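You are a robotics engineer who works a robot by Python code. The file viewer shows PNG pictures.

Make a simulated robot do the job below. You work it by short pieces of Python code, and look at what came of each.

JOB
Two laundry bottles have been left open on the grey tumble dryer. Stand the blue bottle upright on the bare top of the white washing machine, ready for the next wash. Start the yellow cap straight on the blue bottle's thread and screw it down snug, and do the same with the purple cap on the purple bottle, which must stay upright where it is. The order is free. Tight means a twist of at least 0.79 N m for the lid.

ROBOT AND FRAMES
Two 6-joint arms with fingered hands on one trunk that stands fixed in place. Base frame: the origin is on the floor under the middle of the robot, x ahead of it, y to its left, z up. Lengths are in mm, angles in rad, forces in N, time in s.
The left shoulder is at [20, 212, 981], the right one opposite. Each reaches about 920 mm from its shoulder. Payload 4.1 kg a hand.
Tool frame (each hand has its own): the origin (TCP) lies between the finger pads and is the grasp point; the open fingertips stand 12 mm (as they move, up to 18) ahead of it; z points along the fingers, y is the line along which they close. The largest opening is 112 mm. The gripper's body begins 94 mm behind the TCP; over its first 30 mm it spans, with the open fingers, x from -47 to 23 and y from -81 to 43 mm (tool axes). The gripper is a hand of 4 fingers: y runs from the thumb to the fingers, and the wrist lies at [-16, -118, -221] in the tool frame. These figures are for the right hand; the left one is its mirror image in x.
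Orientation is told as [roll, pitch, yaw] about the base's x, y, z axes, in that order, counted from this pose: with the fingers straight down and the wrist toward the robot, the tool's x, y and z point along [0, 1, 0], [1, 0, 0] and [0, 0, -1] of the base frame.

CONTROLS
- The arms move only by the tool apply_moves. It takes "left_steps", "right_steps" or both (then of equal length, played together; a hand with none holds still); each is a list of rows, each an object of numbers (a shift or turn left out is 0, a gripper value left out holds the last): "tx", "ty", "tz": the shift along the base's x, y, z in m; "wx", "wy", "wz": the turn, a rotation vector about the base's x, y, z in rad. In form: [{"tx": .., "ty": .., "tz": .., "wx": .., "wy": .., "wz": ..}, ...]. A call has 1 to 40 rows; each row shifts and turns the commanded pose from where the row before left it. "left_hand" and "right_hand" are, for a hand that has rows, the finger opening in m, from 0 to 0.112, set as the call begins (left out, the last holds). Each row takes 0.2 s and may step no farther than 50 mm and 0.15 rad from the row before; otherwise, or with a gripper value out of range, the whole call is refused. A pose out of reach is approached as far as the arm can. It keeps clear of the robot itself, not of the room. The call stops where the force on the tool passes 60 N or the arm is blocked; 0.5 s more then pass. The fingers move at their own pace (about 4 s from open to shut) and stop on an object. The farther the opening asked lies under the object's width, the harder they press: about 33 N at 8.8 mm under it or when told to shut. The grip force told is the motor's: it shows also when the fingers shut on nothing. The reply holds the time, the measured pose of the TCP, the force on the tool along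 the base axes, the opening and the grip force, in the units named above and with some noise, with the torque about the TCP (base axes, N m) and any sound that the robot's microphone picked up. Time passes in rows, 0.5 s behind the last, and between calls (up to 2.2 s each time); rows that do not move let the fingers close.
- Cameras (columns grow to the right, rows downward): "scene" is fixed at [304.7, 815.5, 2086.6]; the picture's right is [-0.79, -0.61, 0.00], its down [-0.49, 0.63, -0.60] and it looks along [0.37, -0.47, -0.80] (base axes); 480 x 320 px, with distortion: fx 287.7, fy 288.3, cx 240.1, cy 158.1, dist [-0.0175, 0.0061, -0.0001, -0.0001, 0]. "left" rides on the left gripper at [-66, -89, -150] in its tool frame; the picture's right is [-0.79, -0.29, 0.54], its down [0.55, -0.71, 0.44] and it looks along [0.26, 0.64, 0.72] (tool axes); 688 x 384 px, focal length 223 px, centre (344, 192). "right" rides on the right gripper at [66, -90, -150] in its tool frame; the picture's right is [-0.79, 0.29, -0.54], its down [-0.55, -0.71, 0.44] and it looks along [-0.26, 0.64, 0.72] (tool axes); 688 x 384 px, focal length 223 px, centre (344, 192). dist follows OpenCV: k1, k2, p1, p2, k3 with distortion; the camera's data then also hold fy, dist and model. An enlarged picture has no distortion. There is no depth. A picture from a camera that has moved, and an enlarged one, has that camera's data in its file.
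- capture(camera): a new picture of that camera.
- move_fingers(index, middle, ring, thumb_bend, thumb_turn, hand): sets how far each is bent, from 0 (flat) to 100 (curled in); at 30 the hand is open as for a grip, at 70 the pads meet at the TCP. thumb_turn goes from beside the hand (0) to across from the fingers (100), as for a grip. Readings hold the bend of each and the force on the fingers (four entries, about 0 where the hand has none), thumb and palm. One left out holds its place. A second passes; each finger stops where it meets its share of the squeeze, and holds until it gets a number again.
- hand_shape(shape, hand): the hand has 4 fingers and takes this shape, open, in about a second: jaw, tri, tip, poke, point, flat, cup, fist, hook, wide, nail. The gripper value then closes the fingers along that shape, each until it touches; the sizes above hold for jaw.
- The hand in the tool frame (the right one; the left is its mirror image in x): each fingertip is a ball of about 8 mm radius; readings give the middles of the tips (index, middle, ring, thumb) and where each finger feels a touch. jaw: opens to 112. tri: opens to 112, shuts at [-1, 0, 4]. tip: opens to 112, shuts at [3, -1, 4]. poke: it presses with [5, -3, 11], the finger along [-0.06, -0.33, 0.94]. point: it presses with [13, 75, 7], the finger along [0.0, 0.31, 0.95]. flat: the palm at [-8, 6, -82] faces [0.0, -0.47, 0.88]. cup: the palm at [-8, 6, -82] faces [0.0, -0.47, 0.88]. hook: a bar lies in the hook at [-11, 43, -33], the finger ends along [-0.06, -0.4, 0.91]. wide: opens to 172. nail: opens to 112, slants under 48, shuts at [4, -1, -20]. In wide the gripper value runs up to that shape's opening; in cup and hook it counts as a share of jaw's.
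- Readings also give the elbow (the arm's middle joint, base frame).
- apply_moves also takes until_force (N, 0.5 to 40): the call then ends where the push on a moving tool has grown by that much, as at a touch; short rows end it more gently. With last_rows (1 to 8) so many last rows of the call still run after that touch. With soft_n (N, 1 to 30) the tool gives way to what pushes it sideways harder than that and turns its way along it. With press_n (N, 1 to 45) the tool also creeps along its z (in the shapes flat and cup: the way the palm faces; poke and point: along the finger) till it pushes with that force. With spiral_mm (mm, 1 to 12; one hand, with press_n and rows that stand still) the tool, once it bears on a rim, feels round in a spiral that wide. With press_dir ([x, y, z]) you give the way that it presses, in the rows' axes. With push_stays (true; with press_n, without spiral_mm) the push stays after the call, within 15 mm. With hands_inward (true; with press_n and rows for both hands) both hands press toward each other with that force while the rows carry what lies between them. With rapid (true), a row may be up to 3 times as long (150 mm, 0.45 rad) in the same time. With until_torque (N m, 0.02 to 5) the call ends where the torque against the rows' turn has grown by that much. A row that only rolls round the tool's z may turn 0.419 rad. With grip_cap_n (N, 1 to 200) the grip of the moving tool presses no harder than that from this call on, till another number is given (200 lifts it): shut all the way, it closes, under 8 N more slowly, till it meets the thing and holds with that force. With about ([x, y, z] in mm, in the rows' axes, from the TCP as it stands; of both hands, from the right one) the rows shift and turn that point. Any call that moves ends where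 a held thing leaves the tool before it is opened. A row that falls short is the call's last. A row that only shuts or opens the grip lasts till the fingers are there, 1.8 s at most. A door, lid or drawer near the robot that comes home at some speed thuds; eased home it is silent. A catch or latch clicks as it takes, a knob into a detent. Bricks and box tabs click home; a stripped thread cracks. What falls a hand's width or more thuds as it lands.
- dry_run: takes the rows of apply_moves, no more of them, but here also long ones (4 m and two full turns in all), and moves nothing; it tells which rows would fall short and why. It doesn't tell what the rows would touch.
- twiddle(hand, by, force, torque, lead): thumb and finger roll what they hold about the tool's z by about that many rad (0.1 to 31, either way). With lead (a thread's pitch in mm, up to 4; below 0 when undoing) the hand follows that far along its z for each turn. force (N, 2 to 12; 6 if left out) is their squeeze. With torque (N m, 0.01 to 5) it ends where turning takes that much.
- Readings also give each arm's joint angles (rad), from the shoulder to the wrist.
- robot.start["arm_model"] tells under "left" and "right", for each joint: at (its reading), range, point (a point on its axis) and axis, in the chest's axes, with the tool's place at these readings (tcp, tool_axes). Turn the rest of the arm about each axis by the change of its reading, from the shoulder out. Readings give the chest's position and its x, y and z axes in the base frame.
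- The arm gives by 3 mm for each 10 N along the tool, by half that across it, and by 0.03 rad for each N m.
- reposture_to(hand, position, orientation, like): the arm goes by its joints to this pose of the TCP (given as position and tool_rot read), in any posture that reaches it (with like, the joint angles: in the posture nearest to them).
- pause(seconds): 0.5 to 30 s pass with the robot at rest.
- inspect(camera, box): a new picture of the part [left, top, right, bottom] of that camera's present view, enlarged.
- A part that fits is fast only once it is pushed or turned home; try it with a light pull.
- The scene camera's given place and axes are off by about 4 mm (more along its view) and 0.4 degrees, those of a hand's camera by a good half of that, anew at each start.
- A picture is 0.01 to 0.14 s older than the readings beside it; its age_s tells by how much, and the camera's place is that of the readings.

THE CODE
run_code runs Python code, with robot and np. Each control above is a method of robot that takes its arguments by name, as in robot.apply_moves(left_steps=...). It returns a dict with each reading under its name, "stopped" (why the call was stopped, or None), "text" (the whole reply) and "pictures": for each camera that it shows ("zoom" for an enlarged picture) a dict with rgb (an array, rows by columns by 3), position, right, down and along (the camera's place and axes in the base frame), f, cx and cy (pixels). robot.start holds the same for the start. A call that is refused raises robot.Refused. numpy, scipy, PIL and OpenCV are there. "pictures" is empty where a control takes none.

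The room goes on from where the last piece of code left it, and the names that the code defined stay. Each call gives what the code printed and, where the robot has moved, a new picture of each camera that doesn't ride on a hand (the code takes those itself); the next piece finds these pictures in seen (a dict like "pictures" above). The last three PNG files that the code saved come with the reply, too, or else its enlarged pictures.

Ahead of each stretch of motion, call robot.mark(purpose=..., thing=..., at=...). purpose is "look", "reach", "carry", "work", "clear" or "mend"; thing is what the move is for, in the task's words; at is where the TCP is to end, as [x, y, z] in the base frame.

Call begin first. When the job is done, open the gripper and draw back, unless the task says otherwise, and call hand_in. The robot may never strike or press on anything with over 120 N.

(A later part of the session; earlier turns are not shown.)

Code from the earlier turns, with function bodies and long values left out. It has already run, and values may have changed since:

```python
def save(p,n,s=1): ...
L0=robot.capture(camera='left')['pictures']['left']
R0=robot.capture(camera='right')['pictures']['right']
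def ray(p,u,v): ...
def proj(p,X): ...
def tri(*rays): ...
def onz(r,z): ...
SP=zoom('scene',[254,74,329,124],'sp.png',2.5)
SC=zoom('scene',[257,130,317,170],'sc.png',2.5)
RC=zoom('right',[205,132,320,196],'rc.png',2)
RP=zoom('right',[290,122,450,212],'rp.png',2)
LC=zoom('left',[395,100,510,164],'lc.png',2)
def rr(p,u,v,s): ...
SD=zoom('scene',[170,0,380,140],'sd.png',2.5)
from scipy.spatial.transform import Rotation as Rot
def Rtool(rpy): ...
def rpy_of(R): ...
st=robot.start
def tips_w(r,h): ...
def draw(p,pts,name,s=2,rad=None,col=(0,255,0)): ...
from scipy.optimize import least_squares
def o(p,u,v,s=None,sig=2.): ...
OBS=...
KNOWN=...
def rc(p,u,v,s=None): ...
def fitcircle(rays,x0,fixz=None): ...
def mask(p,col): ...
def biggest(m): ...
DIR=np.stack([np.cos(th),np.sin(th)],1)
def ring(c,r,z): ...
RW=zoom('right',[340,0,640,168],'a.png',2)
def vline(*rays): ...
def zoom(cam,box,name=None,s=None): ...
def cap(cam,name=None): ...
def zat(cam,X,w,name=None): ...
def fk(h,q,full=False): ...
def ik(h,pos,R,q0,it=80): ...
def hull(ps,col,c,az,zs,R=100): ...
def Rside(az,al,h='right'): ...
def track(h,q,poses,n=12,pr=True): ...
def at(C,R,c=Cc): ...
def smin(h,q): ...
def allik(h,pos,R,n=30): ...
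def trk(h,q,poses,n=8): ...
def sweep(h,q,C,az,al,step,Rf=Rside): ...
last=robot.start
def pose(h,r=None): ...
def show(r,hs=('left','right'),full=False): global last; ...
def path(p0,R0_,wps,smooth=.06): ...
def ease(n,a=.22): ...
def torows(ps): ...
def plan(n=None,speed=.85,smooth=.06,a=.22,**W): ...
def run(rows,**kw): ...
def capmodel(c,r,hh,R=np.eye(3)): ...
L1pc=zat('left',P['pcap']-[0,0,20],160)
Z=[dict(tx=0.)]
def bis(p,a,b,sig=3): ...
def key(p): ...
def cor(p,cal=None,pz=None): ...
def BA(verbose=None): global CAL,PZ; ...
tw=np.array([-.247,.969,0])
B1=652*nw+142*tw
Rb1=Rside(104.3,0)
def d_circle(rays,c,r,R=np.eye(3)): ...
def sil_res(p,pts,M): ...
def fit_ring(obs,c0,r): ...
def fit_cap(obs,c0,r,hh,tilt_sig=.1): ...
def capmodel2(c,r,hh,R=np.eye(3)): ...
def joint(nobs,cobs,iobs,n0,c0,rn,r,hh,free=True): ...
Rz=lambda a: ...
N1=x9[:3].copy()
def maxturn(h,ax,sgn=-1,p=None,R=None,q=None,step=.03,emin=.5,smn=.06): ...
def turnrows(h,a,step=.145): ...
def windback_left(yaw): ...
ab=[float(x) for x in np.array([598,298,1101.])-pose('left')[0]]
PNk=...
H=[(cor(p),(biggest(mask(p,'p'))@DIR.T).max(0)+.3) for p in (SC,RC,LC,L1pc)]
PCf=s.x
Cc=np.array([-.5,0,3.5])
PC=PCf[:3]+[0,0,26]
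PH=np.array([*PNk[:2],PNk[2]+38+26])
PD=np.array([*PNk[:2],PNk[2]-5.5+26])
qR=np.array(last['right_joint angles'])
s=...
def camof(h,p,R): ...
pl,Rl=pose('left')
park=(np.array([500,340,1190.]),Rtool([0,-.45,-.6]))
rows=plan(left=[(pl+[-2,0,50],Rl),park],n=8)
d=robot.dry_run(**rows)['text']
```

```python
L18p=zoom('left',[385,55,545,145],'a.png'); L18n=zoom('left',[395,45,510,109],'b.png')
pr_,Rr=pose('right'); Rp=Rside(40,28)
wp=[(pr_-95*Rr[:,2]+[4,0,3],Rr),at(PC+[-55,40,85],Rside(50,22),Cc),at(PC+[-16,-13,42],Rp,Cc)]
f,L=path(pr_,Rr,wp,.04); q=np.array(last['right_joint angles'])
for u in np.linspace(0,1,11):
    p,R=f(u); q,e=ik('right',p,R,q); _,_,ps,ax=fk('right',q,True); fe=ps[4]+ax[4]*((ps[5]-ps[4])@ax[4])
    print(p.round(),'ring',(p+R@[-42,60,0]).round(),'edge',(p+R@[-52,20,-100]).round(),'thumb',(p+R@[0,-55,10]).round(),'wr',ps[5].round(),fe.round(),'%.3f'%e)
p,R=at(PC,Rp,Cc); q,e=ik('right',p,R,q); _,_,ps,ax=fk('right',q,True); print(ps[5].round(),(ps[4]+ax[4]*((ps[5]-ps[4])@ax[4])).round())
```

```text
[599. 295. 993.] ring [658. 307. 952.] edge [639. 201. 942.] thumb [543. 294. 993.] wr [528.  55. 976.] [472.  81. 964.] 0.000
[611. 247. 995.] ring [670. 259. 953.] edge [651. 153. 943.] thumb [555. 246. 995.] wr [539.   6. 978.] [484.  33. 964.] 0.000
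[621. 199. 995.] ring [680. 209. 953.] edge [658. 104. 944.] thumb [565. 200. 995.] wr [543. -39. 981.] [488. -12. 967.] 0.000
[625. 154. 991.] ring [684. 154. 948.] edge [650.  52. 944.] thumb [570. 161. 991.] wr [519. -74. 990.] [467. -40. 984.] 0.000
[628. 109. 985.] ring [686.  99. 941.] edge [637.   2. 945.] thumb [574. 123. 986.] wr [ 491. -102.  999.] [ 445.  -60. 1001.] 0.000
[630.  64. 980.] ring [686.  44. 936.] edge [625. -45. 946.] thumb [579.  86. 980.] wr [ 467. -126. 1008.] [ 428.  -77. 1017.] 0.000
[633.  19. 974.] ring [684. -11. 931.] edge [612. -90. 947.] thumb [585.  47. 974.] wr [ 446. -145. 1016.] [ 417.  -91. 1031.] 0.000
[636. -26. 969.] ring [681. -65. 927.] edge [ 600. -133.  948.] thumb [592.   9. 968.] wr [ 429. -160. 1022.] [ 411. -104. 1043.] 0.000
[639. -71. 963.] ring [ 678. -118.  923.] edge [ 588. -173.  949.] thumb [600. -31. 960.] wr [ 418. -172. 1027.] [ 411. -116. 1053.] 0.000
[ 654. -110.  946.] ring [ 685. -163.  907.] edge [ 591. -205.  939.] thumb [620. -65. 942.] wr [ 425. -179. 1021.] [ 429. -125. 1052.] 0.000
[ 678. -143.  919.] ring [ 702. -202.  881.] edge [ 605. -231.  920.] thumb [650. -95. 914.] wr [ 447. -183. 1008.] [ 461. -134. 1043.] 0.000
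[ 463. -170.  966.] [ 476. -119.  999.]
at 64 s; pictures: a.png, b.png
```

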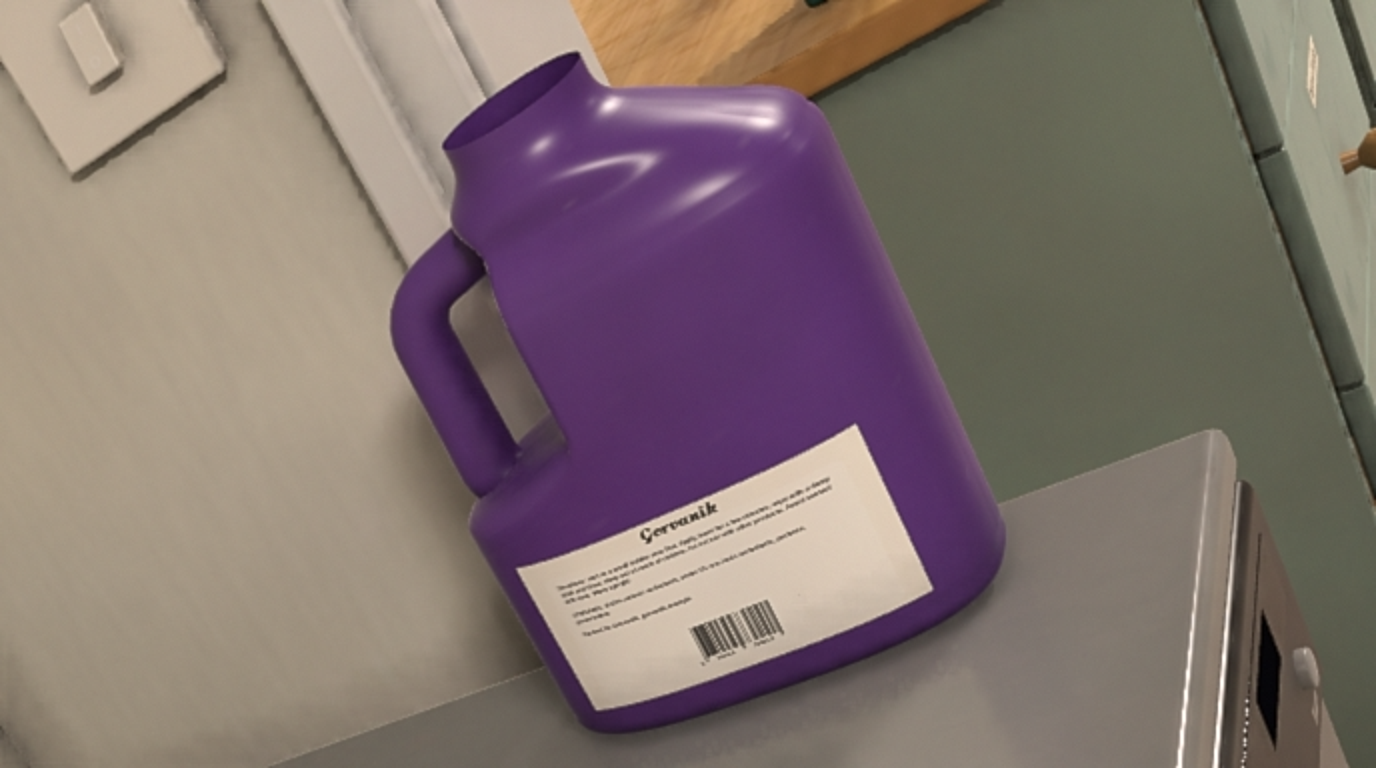

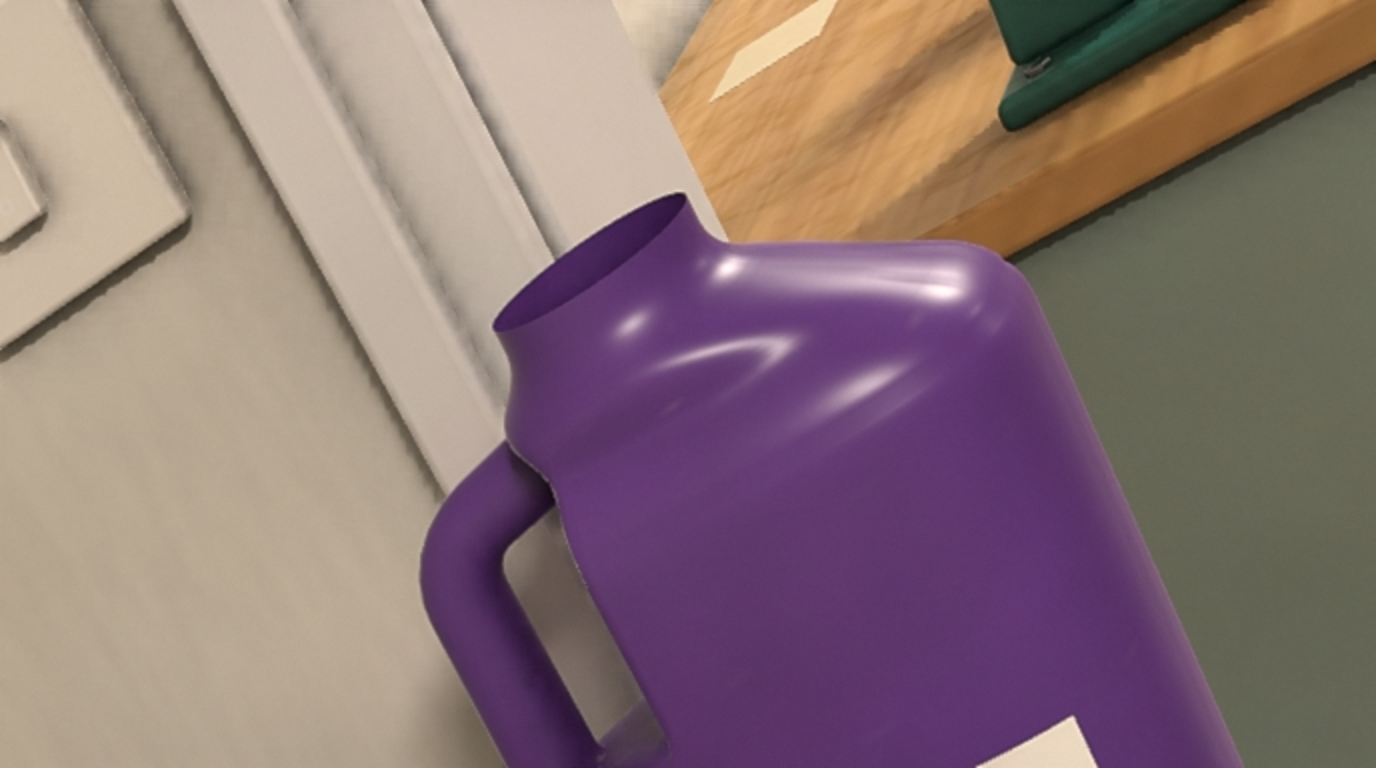

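```python
wp=[(pr_-95*Rr[:,2]+[-4,0,3],Rr),at(PC+[-55,30,95],Rside(50,22),Cc),at(PC+[-16,-13,42],Rp,Cc)]
rows=plan(right=wp,smooth=.04,n=16); rows['right_steps']=Z+rows['right_steps']
d=robot.dry_run(**rows)['text']; print(d)
if d.startswith('every'):
    robot.mark(purpose='clear',thing='blue bottle',at=[float(x) for x in wp[0][0]])
    run(dict(right_steps=Z),right_hand=.088)
    robot.mark(purpose='reach',thing='purple cap',at=[float(x) for x in PC])
    run(dict(right_steps=rows['right_steps'][1:]))
    R19=zat('right',PCf[:3]+[0,0,30],260,'a.png'); S19=zat('scene',PC+[-30,0,20],80,'b.png'); L19=zat('left',PC+[-30,0,20],130,'c.png')
```

```text
every row is in reach
right fingertips at the last pose, as now bent (base frame): [[708.0, -166.0, 925.0], [700.0, -173.0, 908.0], [689.0, -181.0, 891.0], [655.0, -112.0, 918.0]]
t 65.5 stopped: None
right [599.1, 295.3, 993.4] [1.571, -0.008, 0.201] F [-0.6, -0.7, 0.0] T [0.02, 0.01, -0.01] open 89.7 grip 0.1 ff [0.0, 0.0, 0.0, 0.0, 0.1, 0.1]
   q [-0.538, 1.173, 0.0, 1.457, -0.747, -0.85, 1.765] tips [[11.8, 51.1, 5.4], [-11.4, 52.2, 4.3], [-32.2, 52.2, -0.1], [0.2, -53.0, 3.8]] bend [38.0, 38.0, 39.0, 39.0, 98.0]
  > left_mean force: [0.07, -0.03, -0.13]
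  > right_mean force: [0.2, 0.24, -1.59]
  > right joints allow a turn about the tool's z of: [0.524, -1.047]
t 69.1 stopped: None
right [677.1, -142.5, 919.1] [1.081, 0.001, -0.872] F [0.3, -0.2, 0.2] T [0.0, -0.02, -0.01] open 89.3 grip 0.0 ff [0.1, 0.0, 0.0, 0.0, 0.0, 0.0]
   q [-0.211, 0.726, 0.0, 1.871, 0.52, -0.714, 0.607] tips [[11.8, 51.1, 5.4], [-11.4, 52.2, 4.3], [-32.2, 52.2, -0.1], [0.2, -53.0, 3.8]] bend [38.0, 38.0, 39.0, 39.0, 98.0]
  > right joints allow a turn about the tool's z of: [0.349, -4.189]
at 69 s; pictures: scene, a.png, b.png, c.png
```

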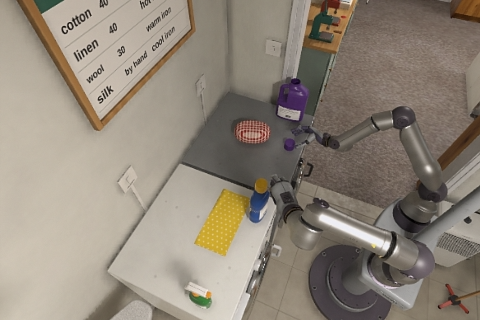

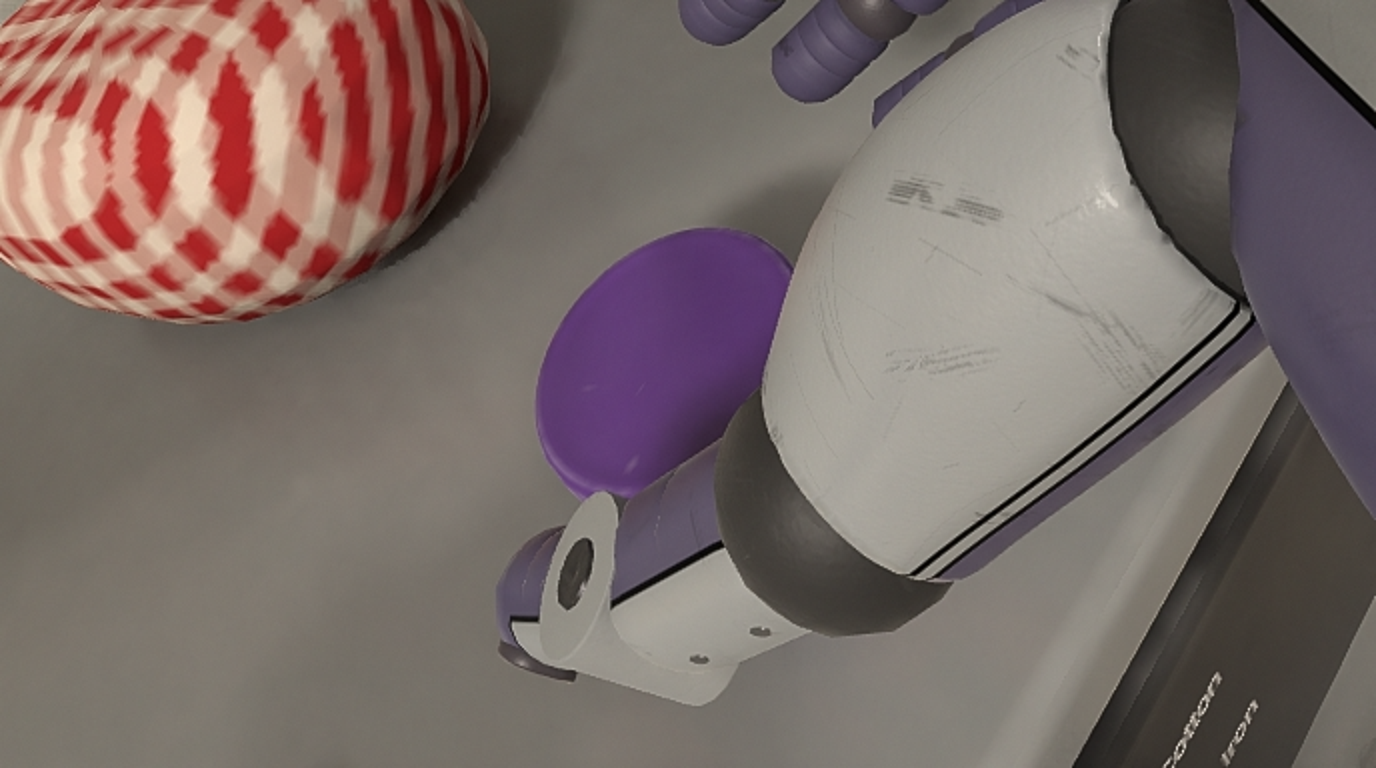

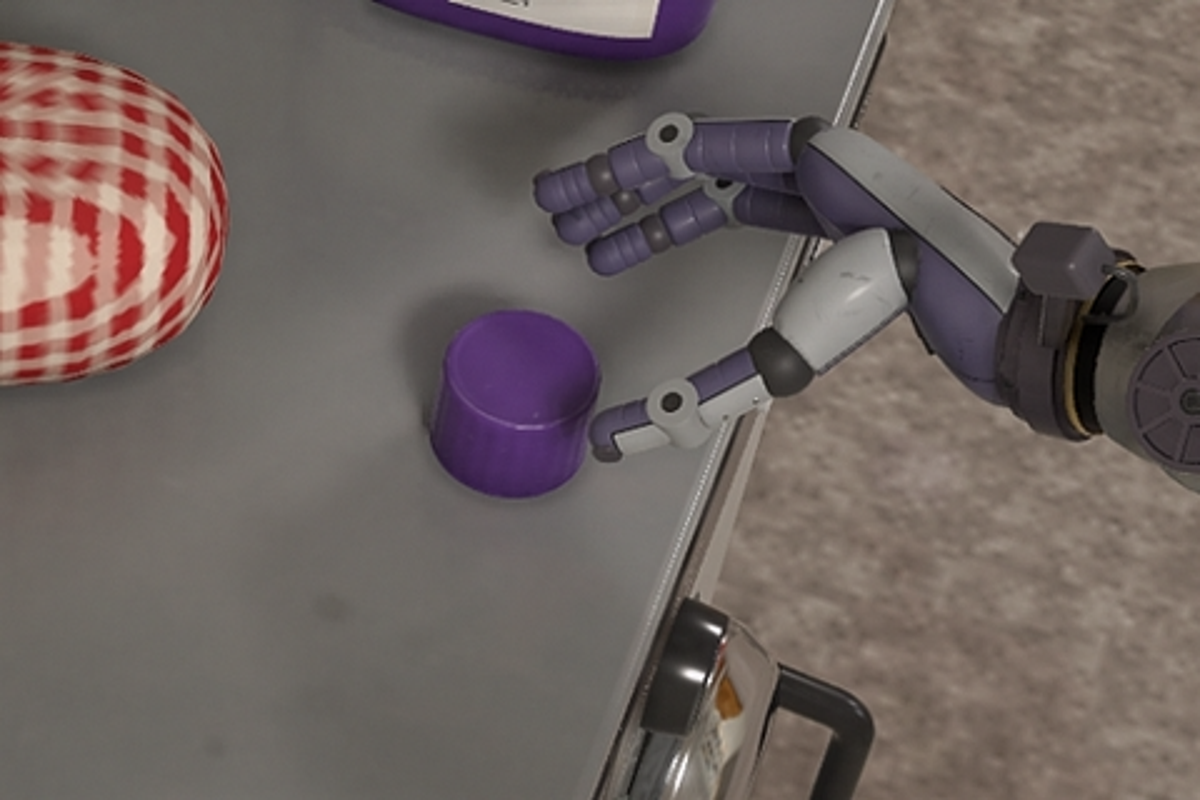

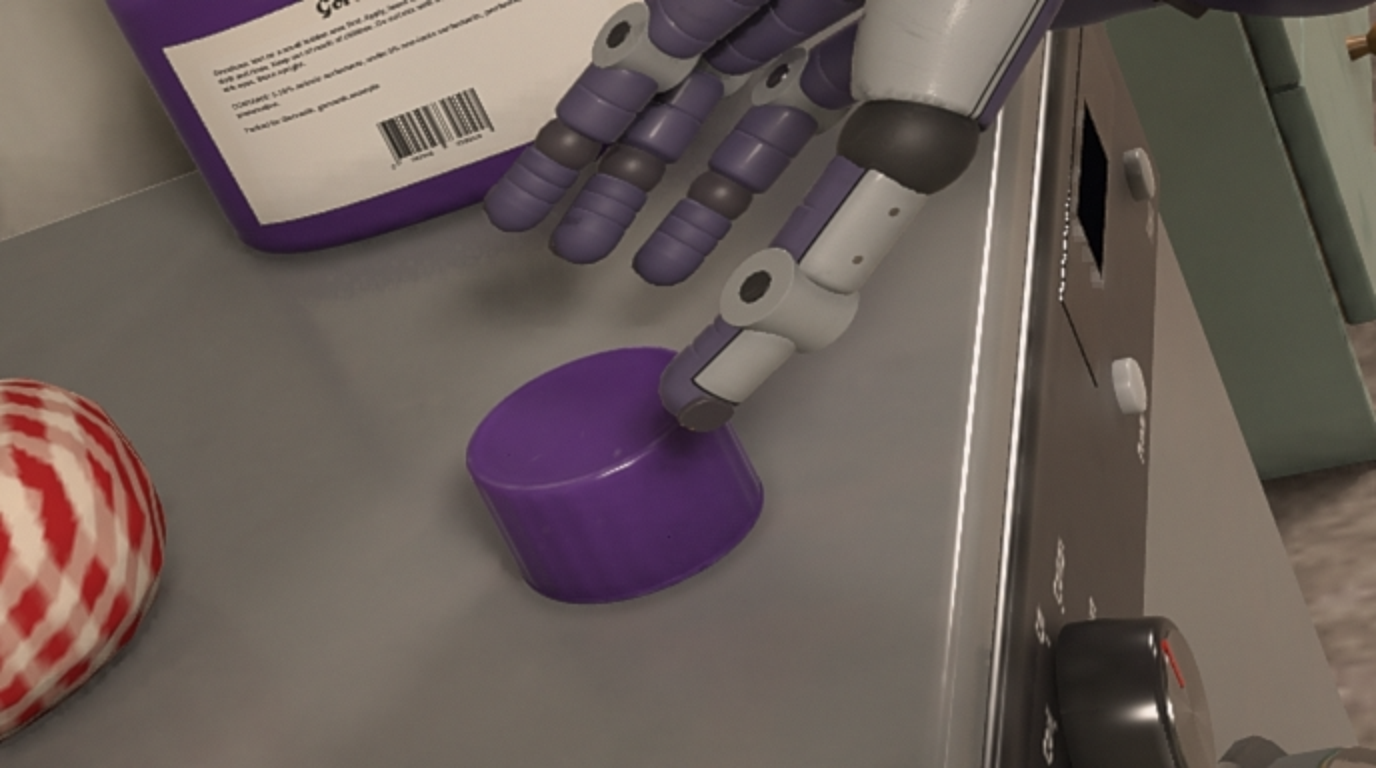

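```python
tr=tips_w(last,'right')
KNOWN+=[(tr[0],o(L19,516,200,sig=4)),(tr[1],o(L19,583,232,sig=4)),(tr[2],o(L19,667,253,sig=4)),(tr[0],o(S19,556,190,sig=4)),(tr[2],o(S19,608,253,sig=4))]
OBS['pcap']+=[o(L19,590,419,sig=3)]
OBS['plabelTL'].append(o(L18p,517,568));OBS['plabelTR'].append(o(L18p,856,425));OBS['plabelBR'].append(o(L18p,932,588));OBS['plabelBL'].append(o(L18p,596,710))
OBS['pneck']=[o(SP,666.5,117.5),o(L18n,590,262)]
BA(['pcap','pneck','plabelTL','plabelBR'])
x=fit_cap([(R19,[(536,405),(600,275),(715,227),(780,252),(560,478)]),(S19,[(515,310),(510,497),(431,430),(601,375)]),(L19,[(467,457),(590,604),(764,495),(635,347),(700,568),(530,383)])],PCf[:3],28.2,41,.001)
PNk=fit_ring([(SP,[(587,110),(746,126),(660,67),(672,168),(610,79),(722,88),(612,152),(725,157)]),(RP,[(884,88),(906,65),(948,81),(973,103),(897,138)]),(L18n,[(492,327),(686,194),(580,243),(600,281)])],[823,-334,1101,25.5],None)
r=robot.move_fingers(hand='right',ring=0); show(r,['right'])
p,R=at(x[:3]+[0,0,26],Rp,Cc); print((p+np.array(r['right_fingertips'])@R.T).round(1))
```

```text
scene [-0.78 -0.07 -0.05] [ 3.2 -3.7  1. ]
left [0.06 0.01 0.11] [-0.9 -1.5 -0.9]
right [-0.27  0.09  0.04] [-1.1 -0.1 -3.6]
pcap [ 695.4 -128.6  888.1] [0.7 0.6 1. ] [0.3, 0.3, 0.4, 0.8]
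plabelBR [ 751.6 -316.6  867.7] [1.  1.1 1.4] [0.5, 0.3, 0.1, 0.2, 0.3]
plabelTL [ 872.6 -278.1  943.5] [1.3 1.1 1.1] [0.2, 0.3, 0.2, 0.2, 0.2]
pneck [ 824.  -335.3 1100.9] [1.4 1.9 1.3] [0.0, 0.0]
rms 0.4642974631551996 [ 0.4  0.2  0.1 -0.8 -0.1  0.3  1.2 -0.7 -0.2 -0.6 -0.3 -0.9 -0.3 -0.1
 -0.2 -1.2 -0.1  0.3  1.8  0.2  0.2 -0.3 -0.3  0.3  0.3  0. ]
cap [ 696.42 -129.03  848.31] tilt deg [0. 0.] [ 0.   0.5  0.5  0.3  0.  -0.6  0.3 -0.4  0.4  0.2  0.4 -0.1 -0.3 -0.9
 -0.7  0.   0. ]
ring [ 823.95 -334.5  1101.32   25.98] [-0.   0.4  0.1 -0.4 -0.2 -0.3  0.1  0.2 -0.2  0.   0.1  0.1  0.1  0.2
 -0.2 -0.1  0.1]
t 70.4 stopped: None
right [677.1, -142.3, 919.6] [1.082, 0.003, -0.871] F [0.3, -0.6, -0.4] T [0.02, -0.01, -0.01] open 89.3 grip 0.0 ff [0.1, 0.0, 0.0, 0.1, 0.0, 0.0]
   q [-0.213, 0.724, 0.0, 1.871, 0.522, -0.714, 0.606] tips [[11.8, 51.1, 5.4], [-11.4, 52.2, 4.3], [-38.0, 97.2, -18.9], [0.2, -53.0, 3.8]] bend [38.0, 38.0, 8.0, 41.0, 98.0]
  > left_mean force: [-0.06, -0.12, 0.18]
  > right_mean force: [0.18, 0.08, 0.06]
[[ 735.  -163.4  884.3]
 [ 726.6 -171.9  864.3]
 [ 730.3 -227.5  851.7]
 [ 662.8  -88.   874.8]]
at 70 s; pictures: scene
```

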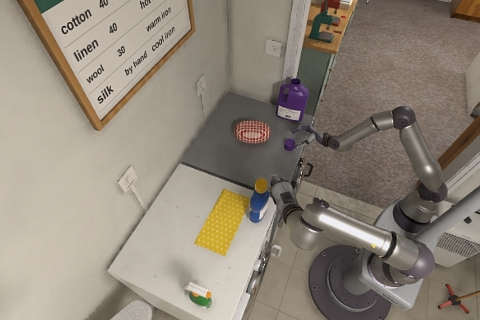

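```python
def Rs2(az,al,be):
    h=np.array([np.cos(np.radians(az)),np.sin(np.radians(az)),0])
    return Rot.from_rotvec(-h*np.radians(be)).as_matrix()@Rside(az,al)
Rp=Rs2(40,30,3); print(Rp.round(3))
PC=np.array([696.2,-128.9,848.4+25.5])
rows=plan(right=[at(PC,Rp,Cc)],n=4); print(robot.dry_run(**rows)['text'])
PH=np.array([*PNk[:2],PNk[2]+39+25.5]); PD=np.array([*PNk[:2],PNk[2]-5.5+25.5])
qs,me,s=trk('right',np.array(last['right_joint angles']),[at(PC,Rp,Cc)])
for azh in (22,27):
    q2,me2,s2=trk('right',qs[-1],[at(PC+[0,0,60],Rp,Cc),at(PH+[-70,60,5],Rs2(15,24,3),Cc),at(PH,Rs2(azh,30,3),Cc),at(PD,Rs2(azh,30,3),Cc)])
    print(azh,'%.3f'%me2,s2[::4].round(2),q2[16].round(2),q2[24].round(2),q2[-1].round(2))
```

```text
[[ 0.354  0.642  0.68 ]
 [ 0.356 -0.765  0.537]
 [ 0.865  0.052 -0.499]]
every row is in reach
right fingertips at the last pose, as now bent (base frame): [[735.0, -164.0, 886.0], [727.0, -173.0, 867.0], [732.0, -231.0, 858.0], [662.0, -90.0, 871.0]]
22 0.000 [-0.39 -0.35 -0.32 -0.26 -0.29 -0.24 -0.18 -0.2  -0.21] [-0.17  0.56  0.    1.1   1.67 -0.67 -0.64] [ 0.05  0.8   0.    0.55  2.42 -0.61 -1.56] [ 0.07  0.78  0.    0.72  2.26 -0.49 -1.37]
27 0.000 [-0.39 -0.35 -0.32 -0.26 -0.29 -0.23 -0.19 -0.21 -0.2 ] [-0.17  0.56  0.    1.1   1.67 -0.67 -0.64] [ 0.1   0.79  0.    0.58  2.61 -0.54 -1.76] [ 0.12  0.77  0.    0.75  2.48 -0.4  -1.61]
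at 70 s; pictures: scene
```

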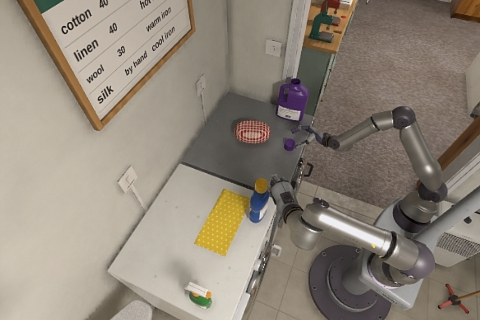

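```python
run(rows,until_force=4); print(tips_w(last,'right').round(1))
R20=zat('right',PC,260,'a.png'); S20=zat('scene',PC+[-10,-20,10],80,'b.png'); L20=zat('left',PC+[-10,-20,10],130,'c.png')
```

```text
t 72.9 stopped: None
right [693.8, -132.3, 875.7] [1.049, -0.056, -0.874] F [-0.5, 0.1, -0.4] T [0.0, 0.01, 0.03] open 89.8 grip 0.0 ff [0.0, 0.0, 0.0, 0.0, 0.0, 0.0]
   q [-0.209, 0.859, 0.0, 1.806, 0.504, -0.801, 0.586] tips [[11.8, 51.1, 5.4], [-11.4, 52.2, 4.3], [-39.0, 108.2, -27.0], [0.2, -53.0, 3.8]] bend [38.0, 38.0, 0.0, 35.0, 98.0]
  > right joints allow a turn about the tool's z of: [1.396, -4.014]
[[ 734.4 -164.3  886.1]
 [ 726.2 -174.   866.6]
 [ 731.  -243.5  861.4]
 [ 662.5  -89.6  871. ]]
at 73 s; pictures: scene, a.png, b.png, c.png
```

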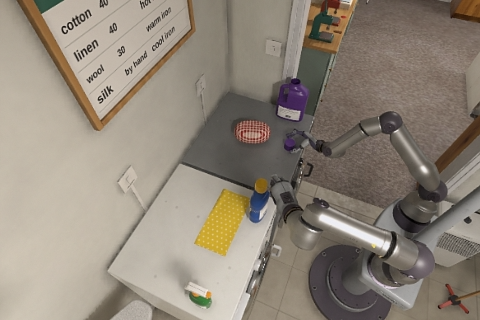

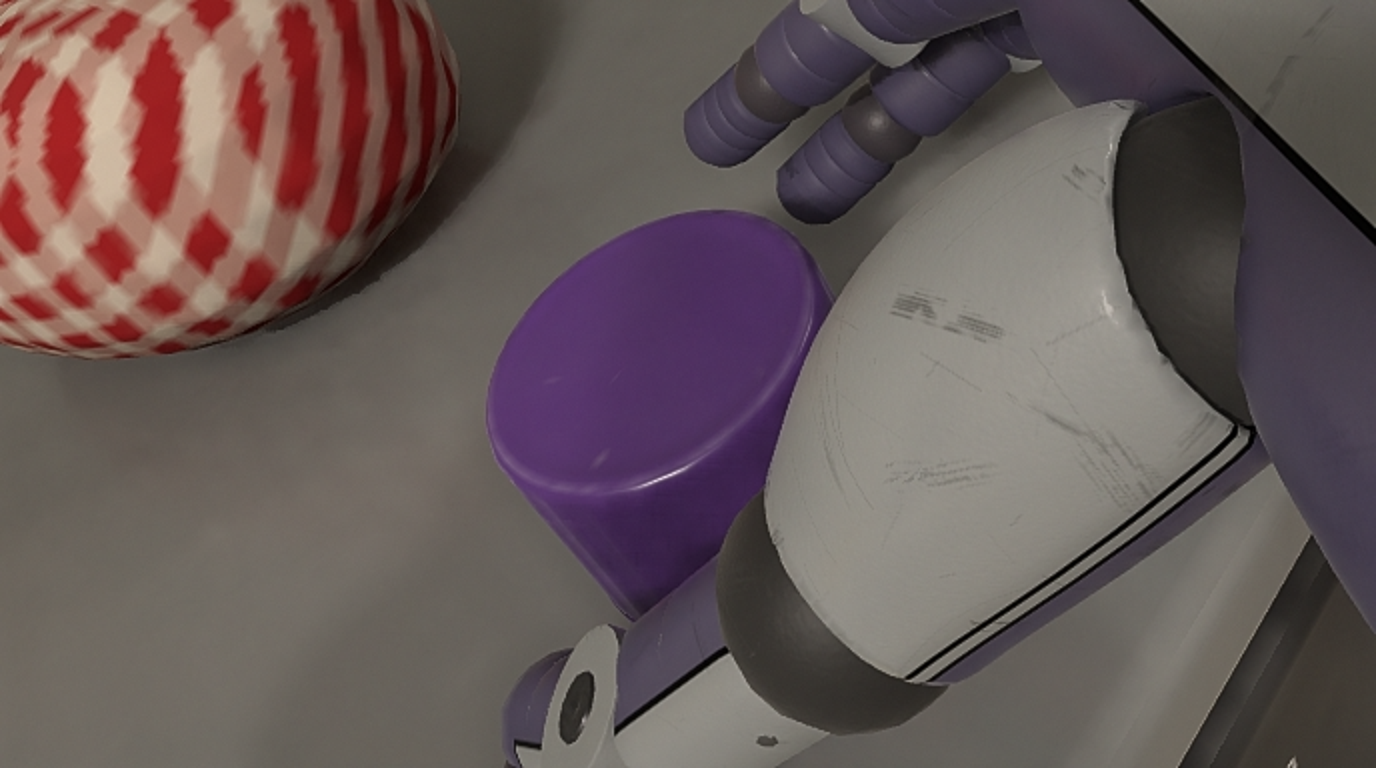

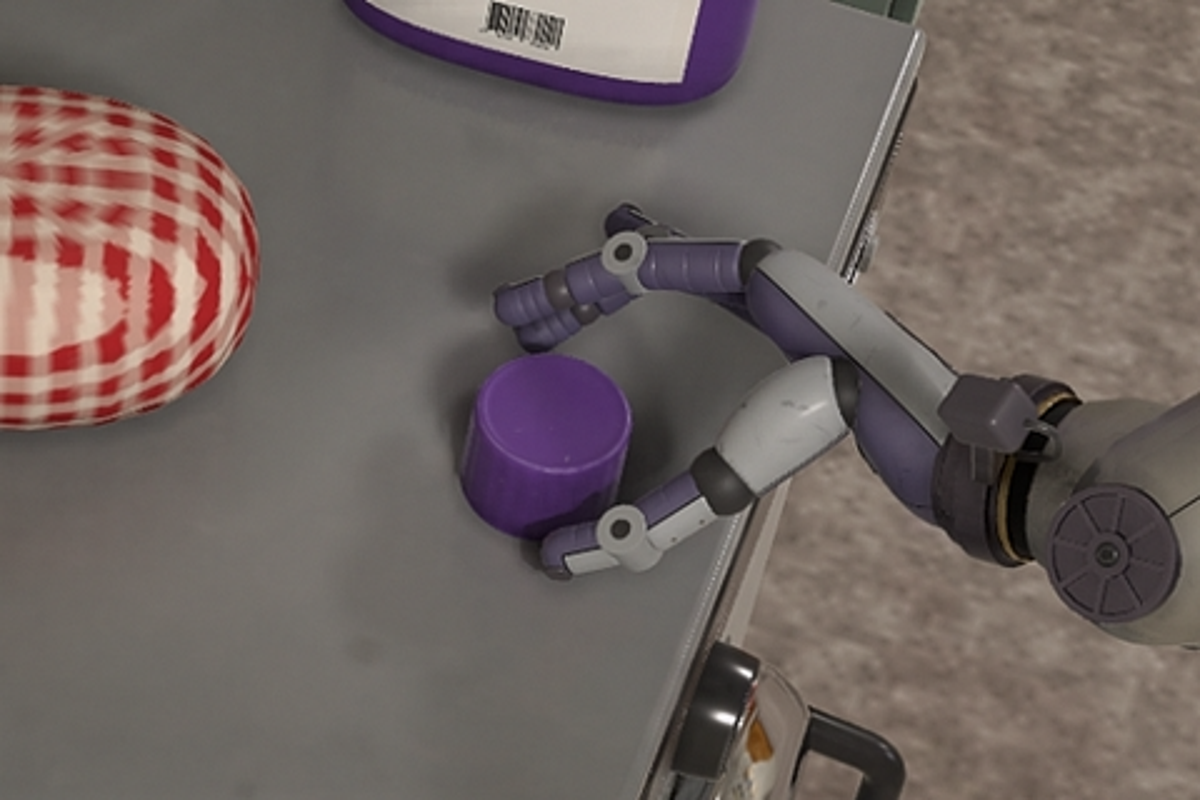

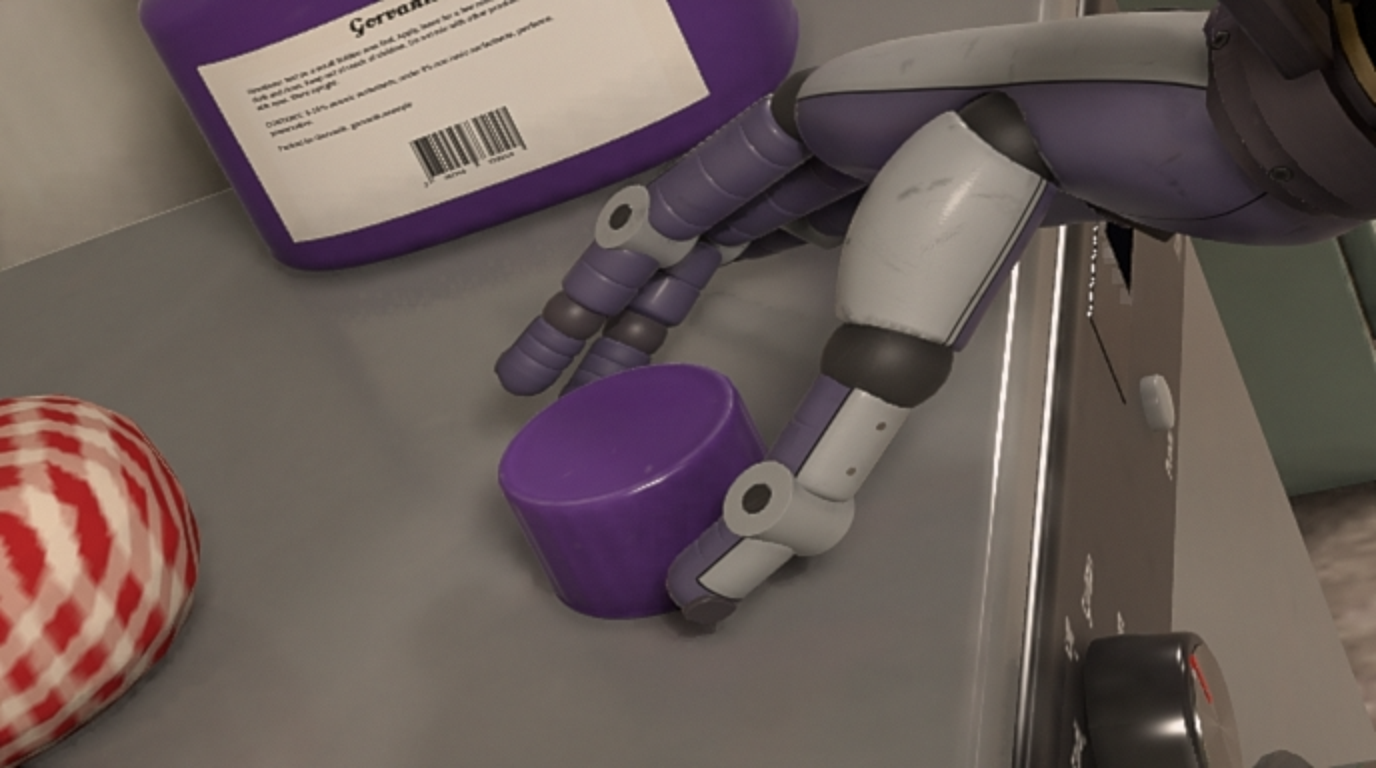

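```python
r=robot.move_fingers(hand='right',index=57,middle=57,thumb_bend=58,thumb_turn=100); show(r,['right'])
R21=zat('right',PC,260,'a.png'); S21=zat('scene',PC+[-10,-20,10],80,'b.png'); L21=zat('left',PC+[-10,-20,10],130,'c.png')
```

```text
t 74.2 stopped: None
right [695.3, -131.3, 877.1] [1.053, -0.056, -0.876] F [-0.9, 0.2, 2.8] T [0.04, 0.07, 0.02] open 53.4 grip 16.8 ff [10.9, 5.4, 0.0, 0.1, 16.3, 0.0]
   q [-0.209, 0.857, 0.0, 1.805, 0.504, -0.799, 0.585] tips [[8.9, 28.1, 5.5], [-11.2, 28.7, 5.4], [-39.0, 108.2, -27.0], [-0.8, -40.0, 3.9]] bend [55.0, 55.0, 0.0, 42.0, 100.0]
  > left_mean force: [0.28, -0.06, 0.28]
  > right_mean force: [0.21, -0.08, 0.77]
  > right_touch: [[9.0, 22.8, 4.5], [-10.7, 23.3, 5.1], -, [-2.2, -33.7, 5.4]]
at 74 s; pictures: scene, a.png, b.png, c.png
```

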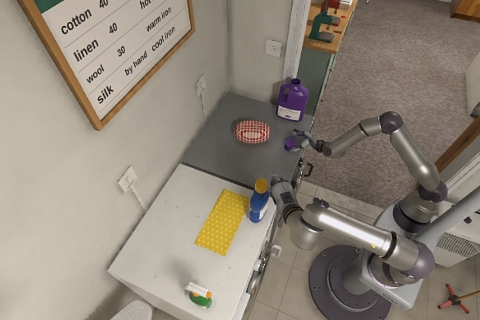

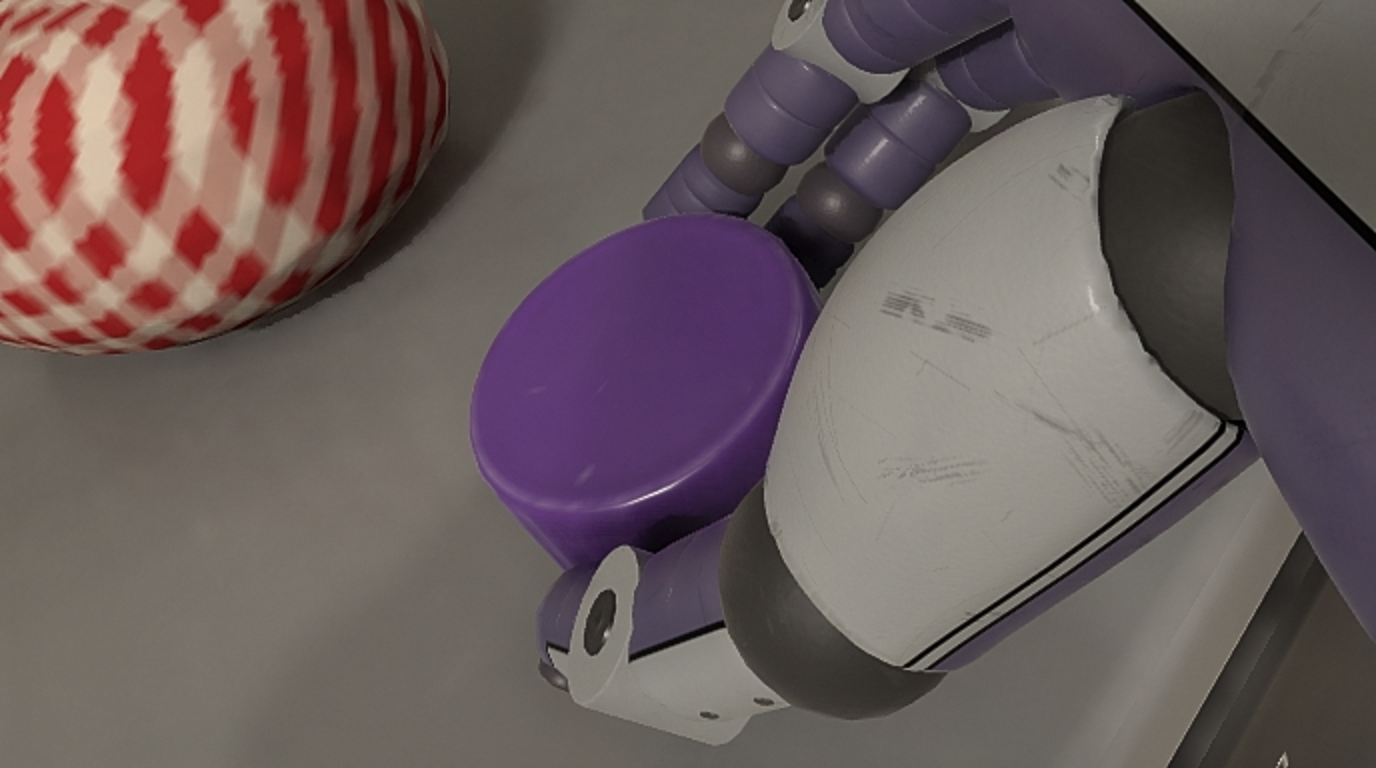

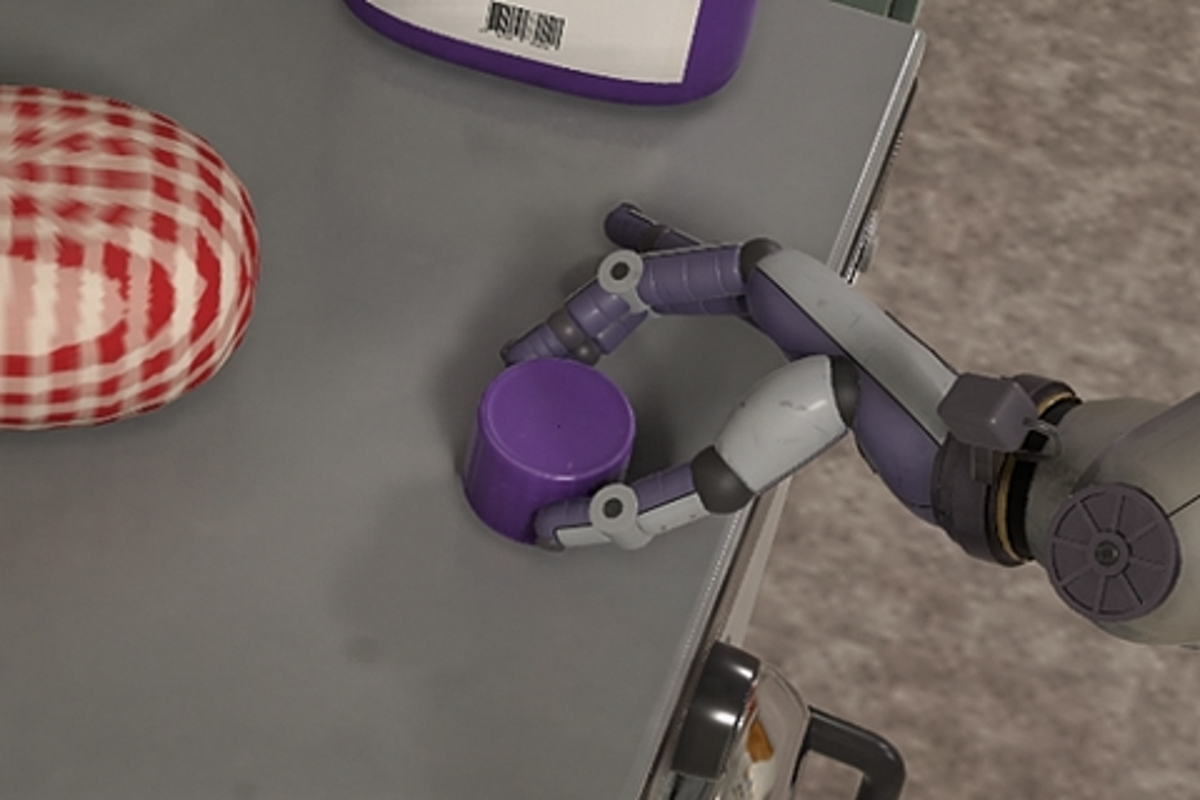

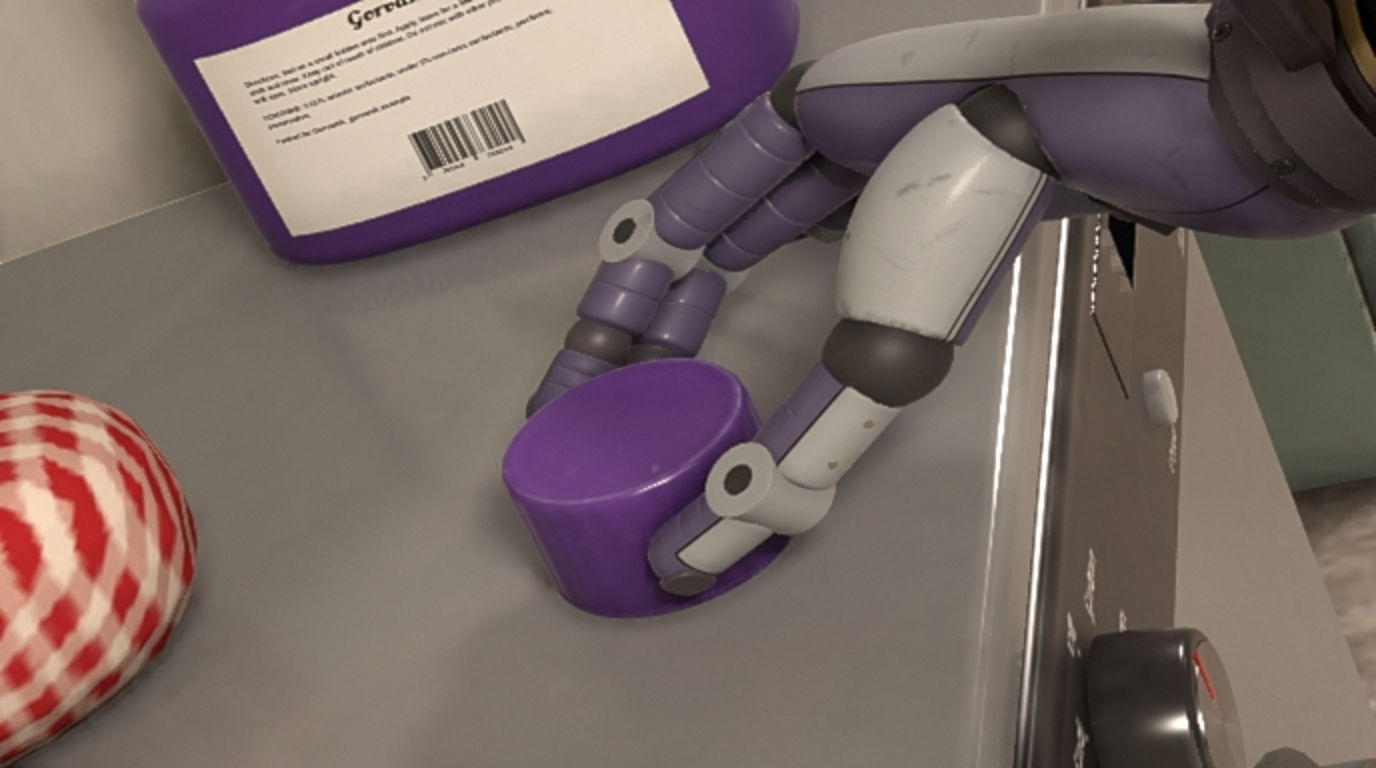

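```python
pr_,Rr=pose('right'); pct=np.array([-.5,-4,4])+Rr.T@[0,0,-26.5]
HB=np.array([*PNk[:2],PNk[2]+45]); Rh=Rs2(26,30,3)
wp=[(pr_+[-3,0,60],Rr),at(HB+[-85,75,0],Rs2(18,24,3),pct),at(HB+[-30,25,4],Rs2(23,28,3),pct),at(HB,Rh,pct)]
rows=plan(right=wp,n=16,smooth=.04); d=robot.dry_run(**rows)['text']; print(d)
if d.startswith('every'):
    robot.mark(purpose='carry',thing='purple cap',at=[float(x) for x in PD])
    run(rows)
    R22=zat('right',HB-[0,0,5],300,'a.png'); S22=zat('scene',HB+[0,0,0],60,'b.png'); L22=zat('left',HB,115,'c.png')
```

```text
every row is in reach
right fingertips at the last pose, as now bent (base frame): [[842.0, -361.0, 1181.0], [834.0, -366.0, 1163.0], [832.0, -457.0, 1160.0], [808.0, -304.0, 1169.0]]
t 77.8 stopped: None
right [822.6, -340.4, 1173.8] [1.036, -0.055, -1.111] F [-0.2, -0.9, 0.5] T [0.0, 0.01, -0.02] open 52.8 grip 18.5 ff [12.0, 6.5, 0.0, 0.0, 18.6, 0.0]
   q [0.099, 0.815, 0.0, 0.501, 2.627, -0.595, -1.789] tips [[8.9, 28.1, 5.5], [-10.9, 28.4, 5.2], [-39.0, 108.2, -27.0], [-2.6, -39.0, 4.5]] bend [55.0, 55.0, 0.0, 40.0, 100.0]
  > right_touch: [[9.1, 22.8, 5.2], [-11.1, 23.2, 5.8], -, [-2.7, -32.5, 5.1]]
  > right joints allow a turn about the tool's z of: [0.0, -0.349]
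at 78 s; pictures: scene, a.png, b.png, c.png
```

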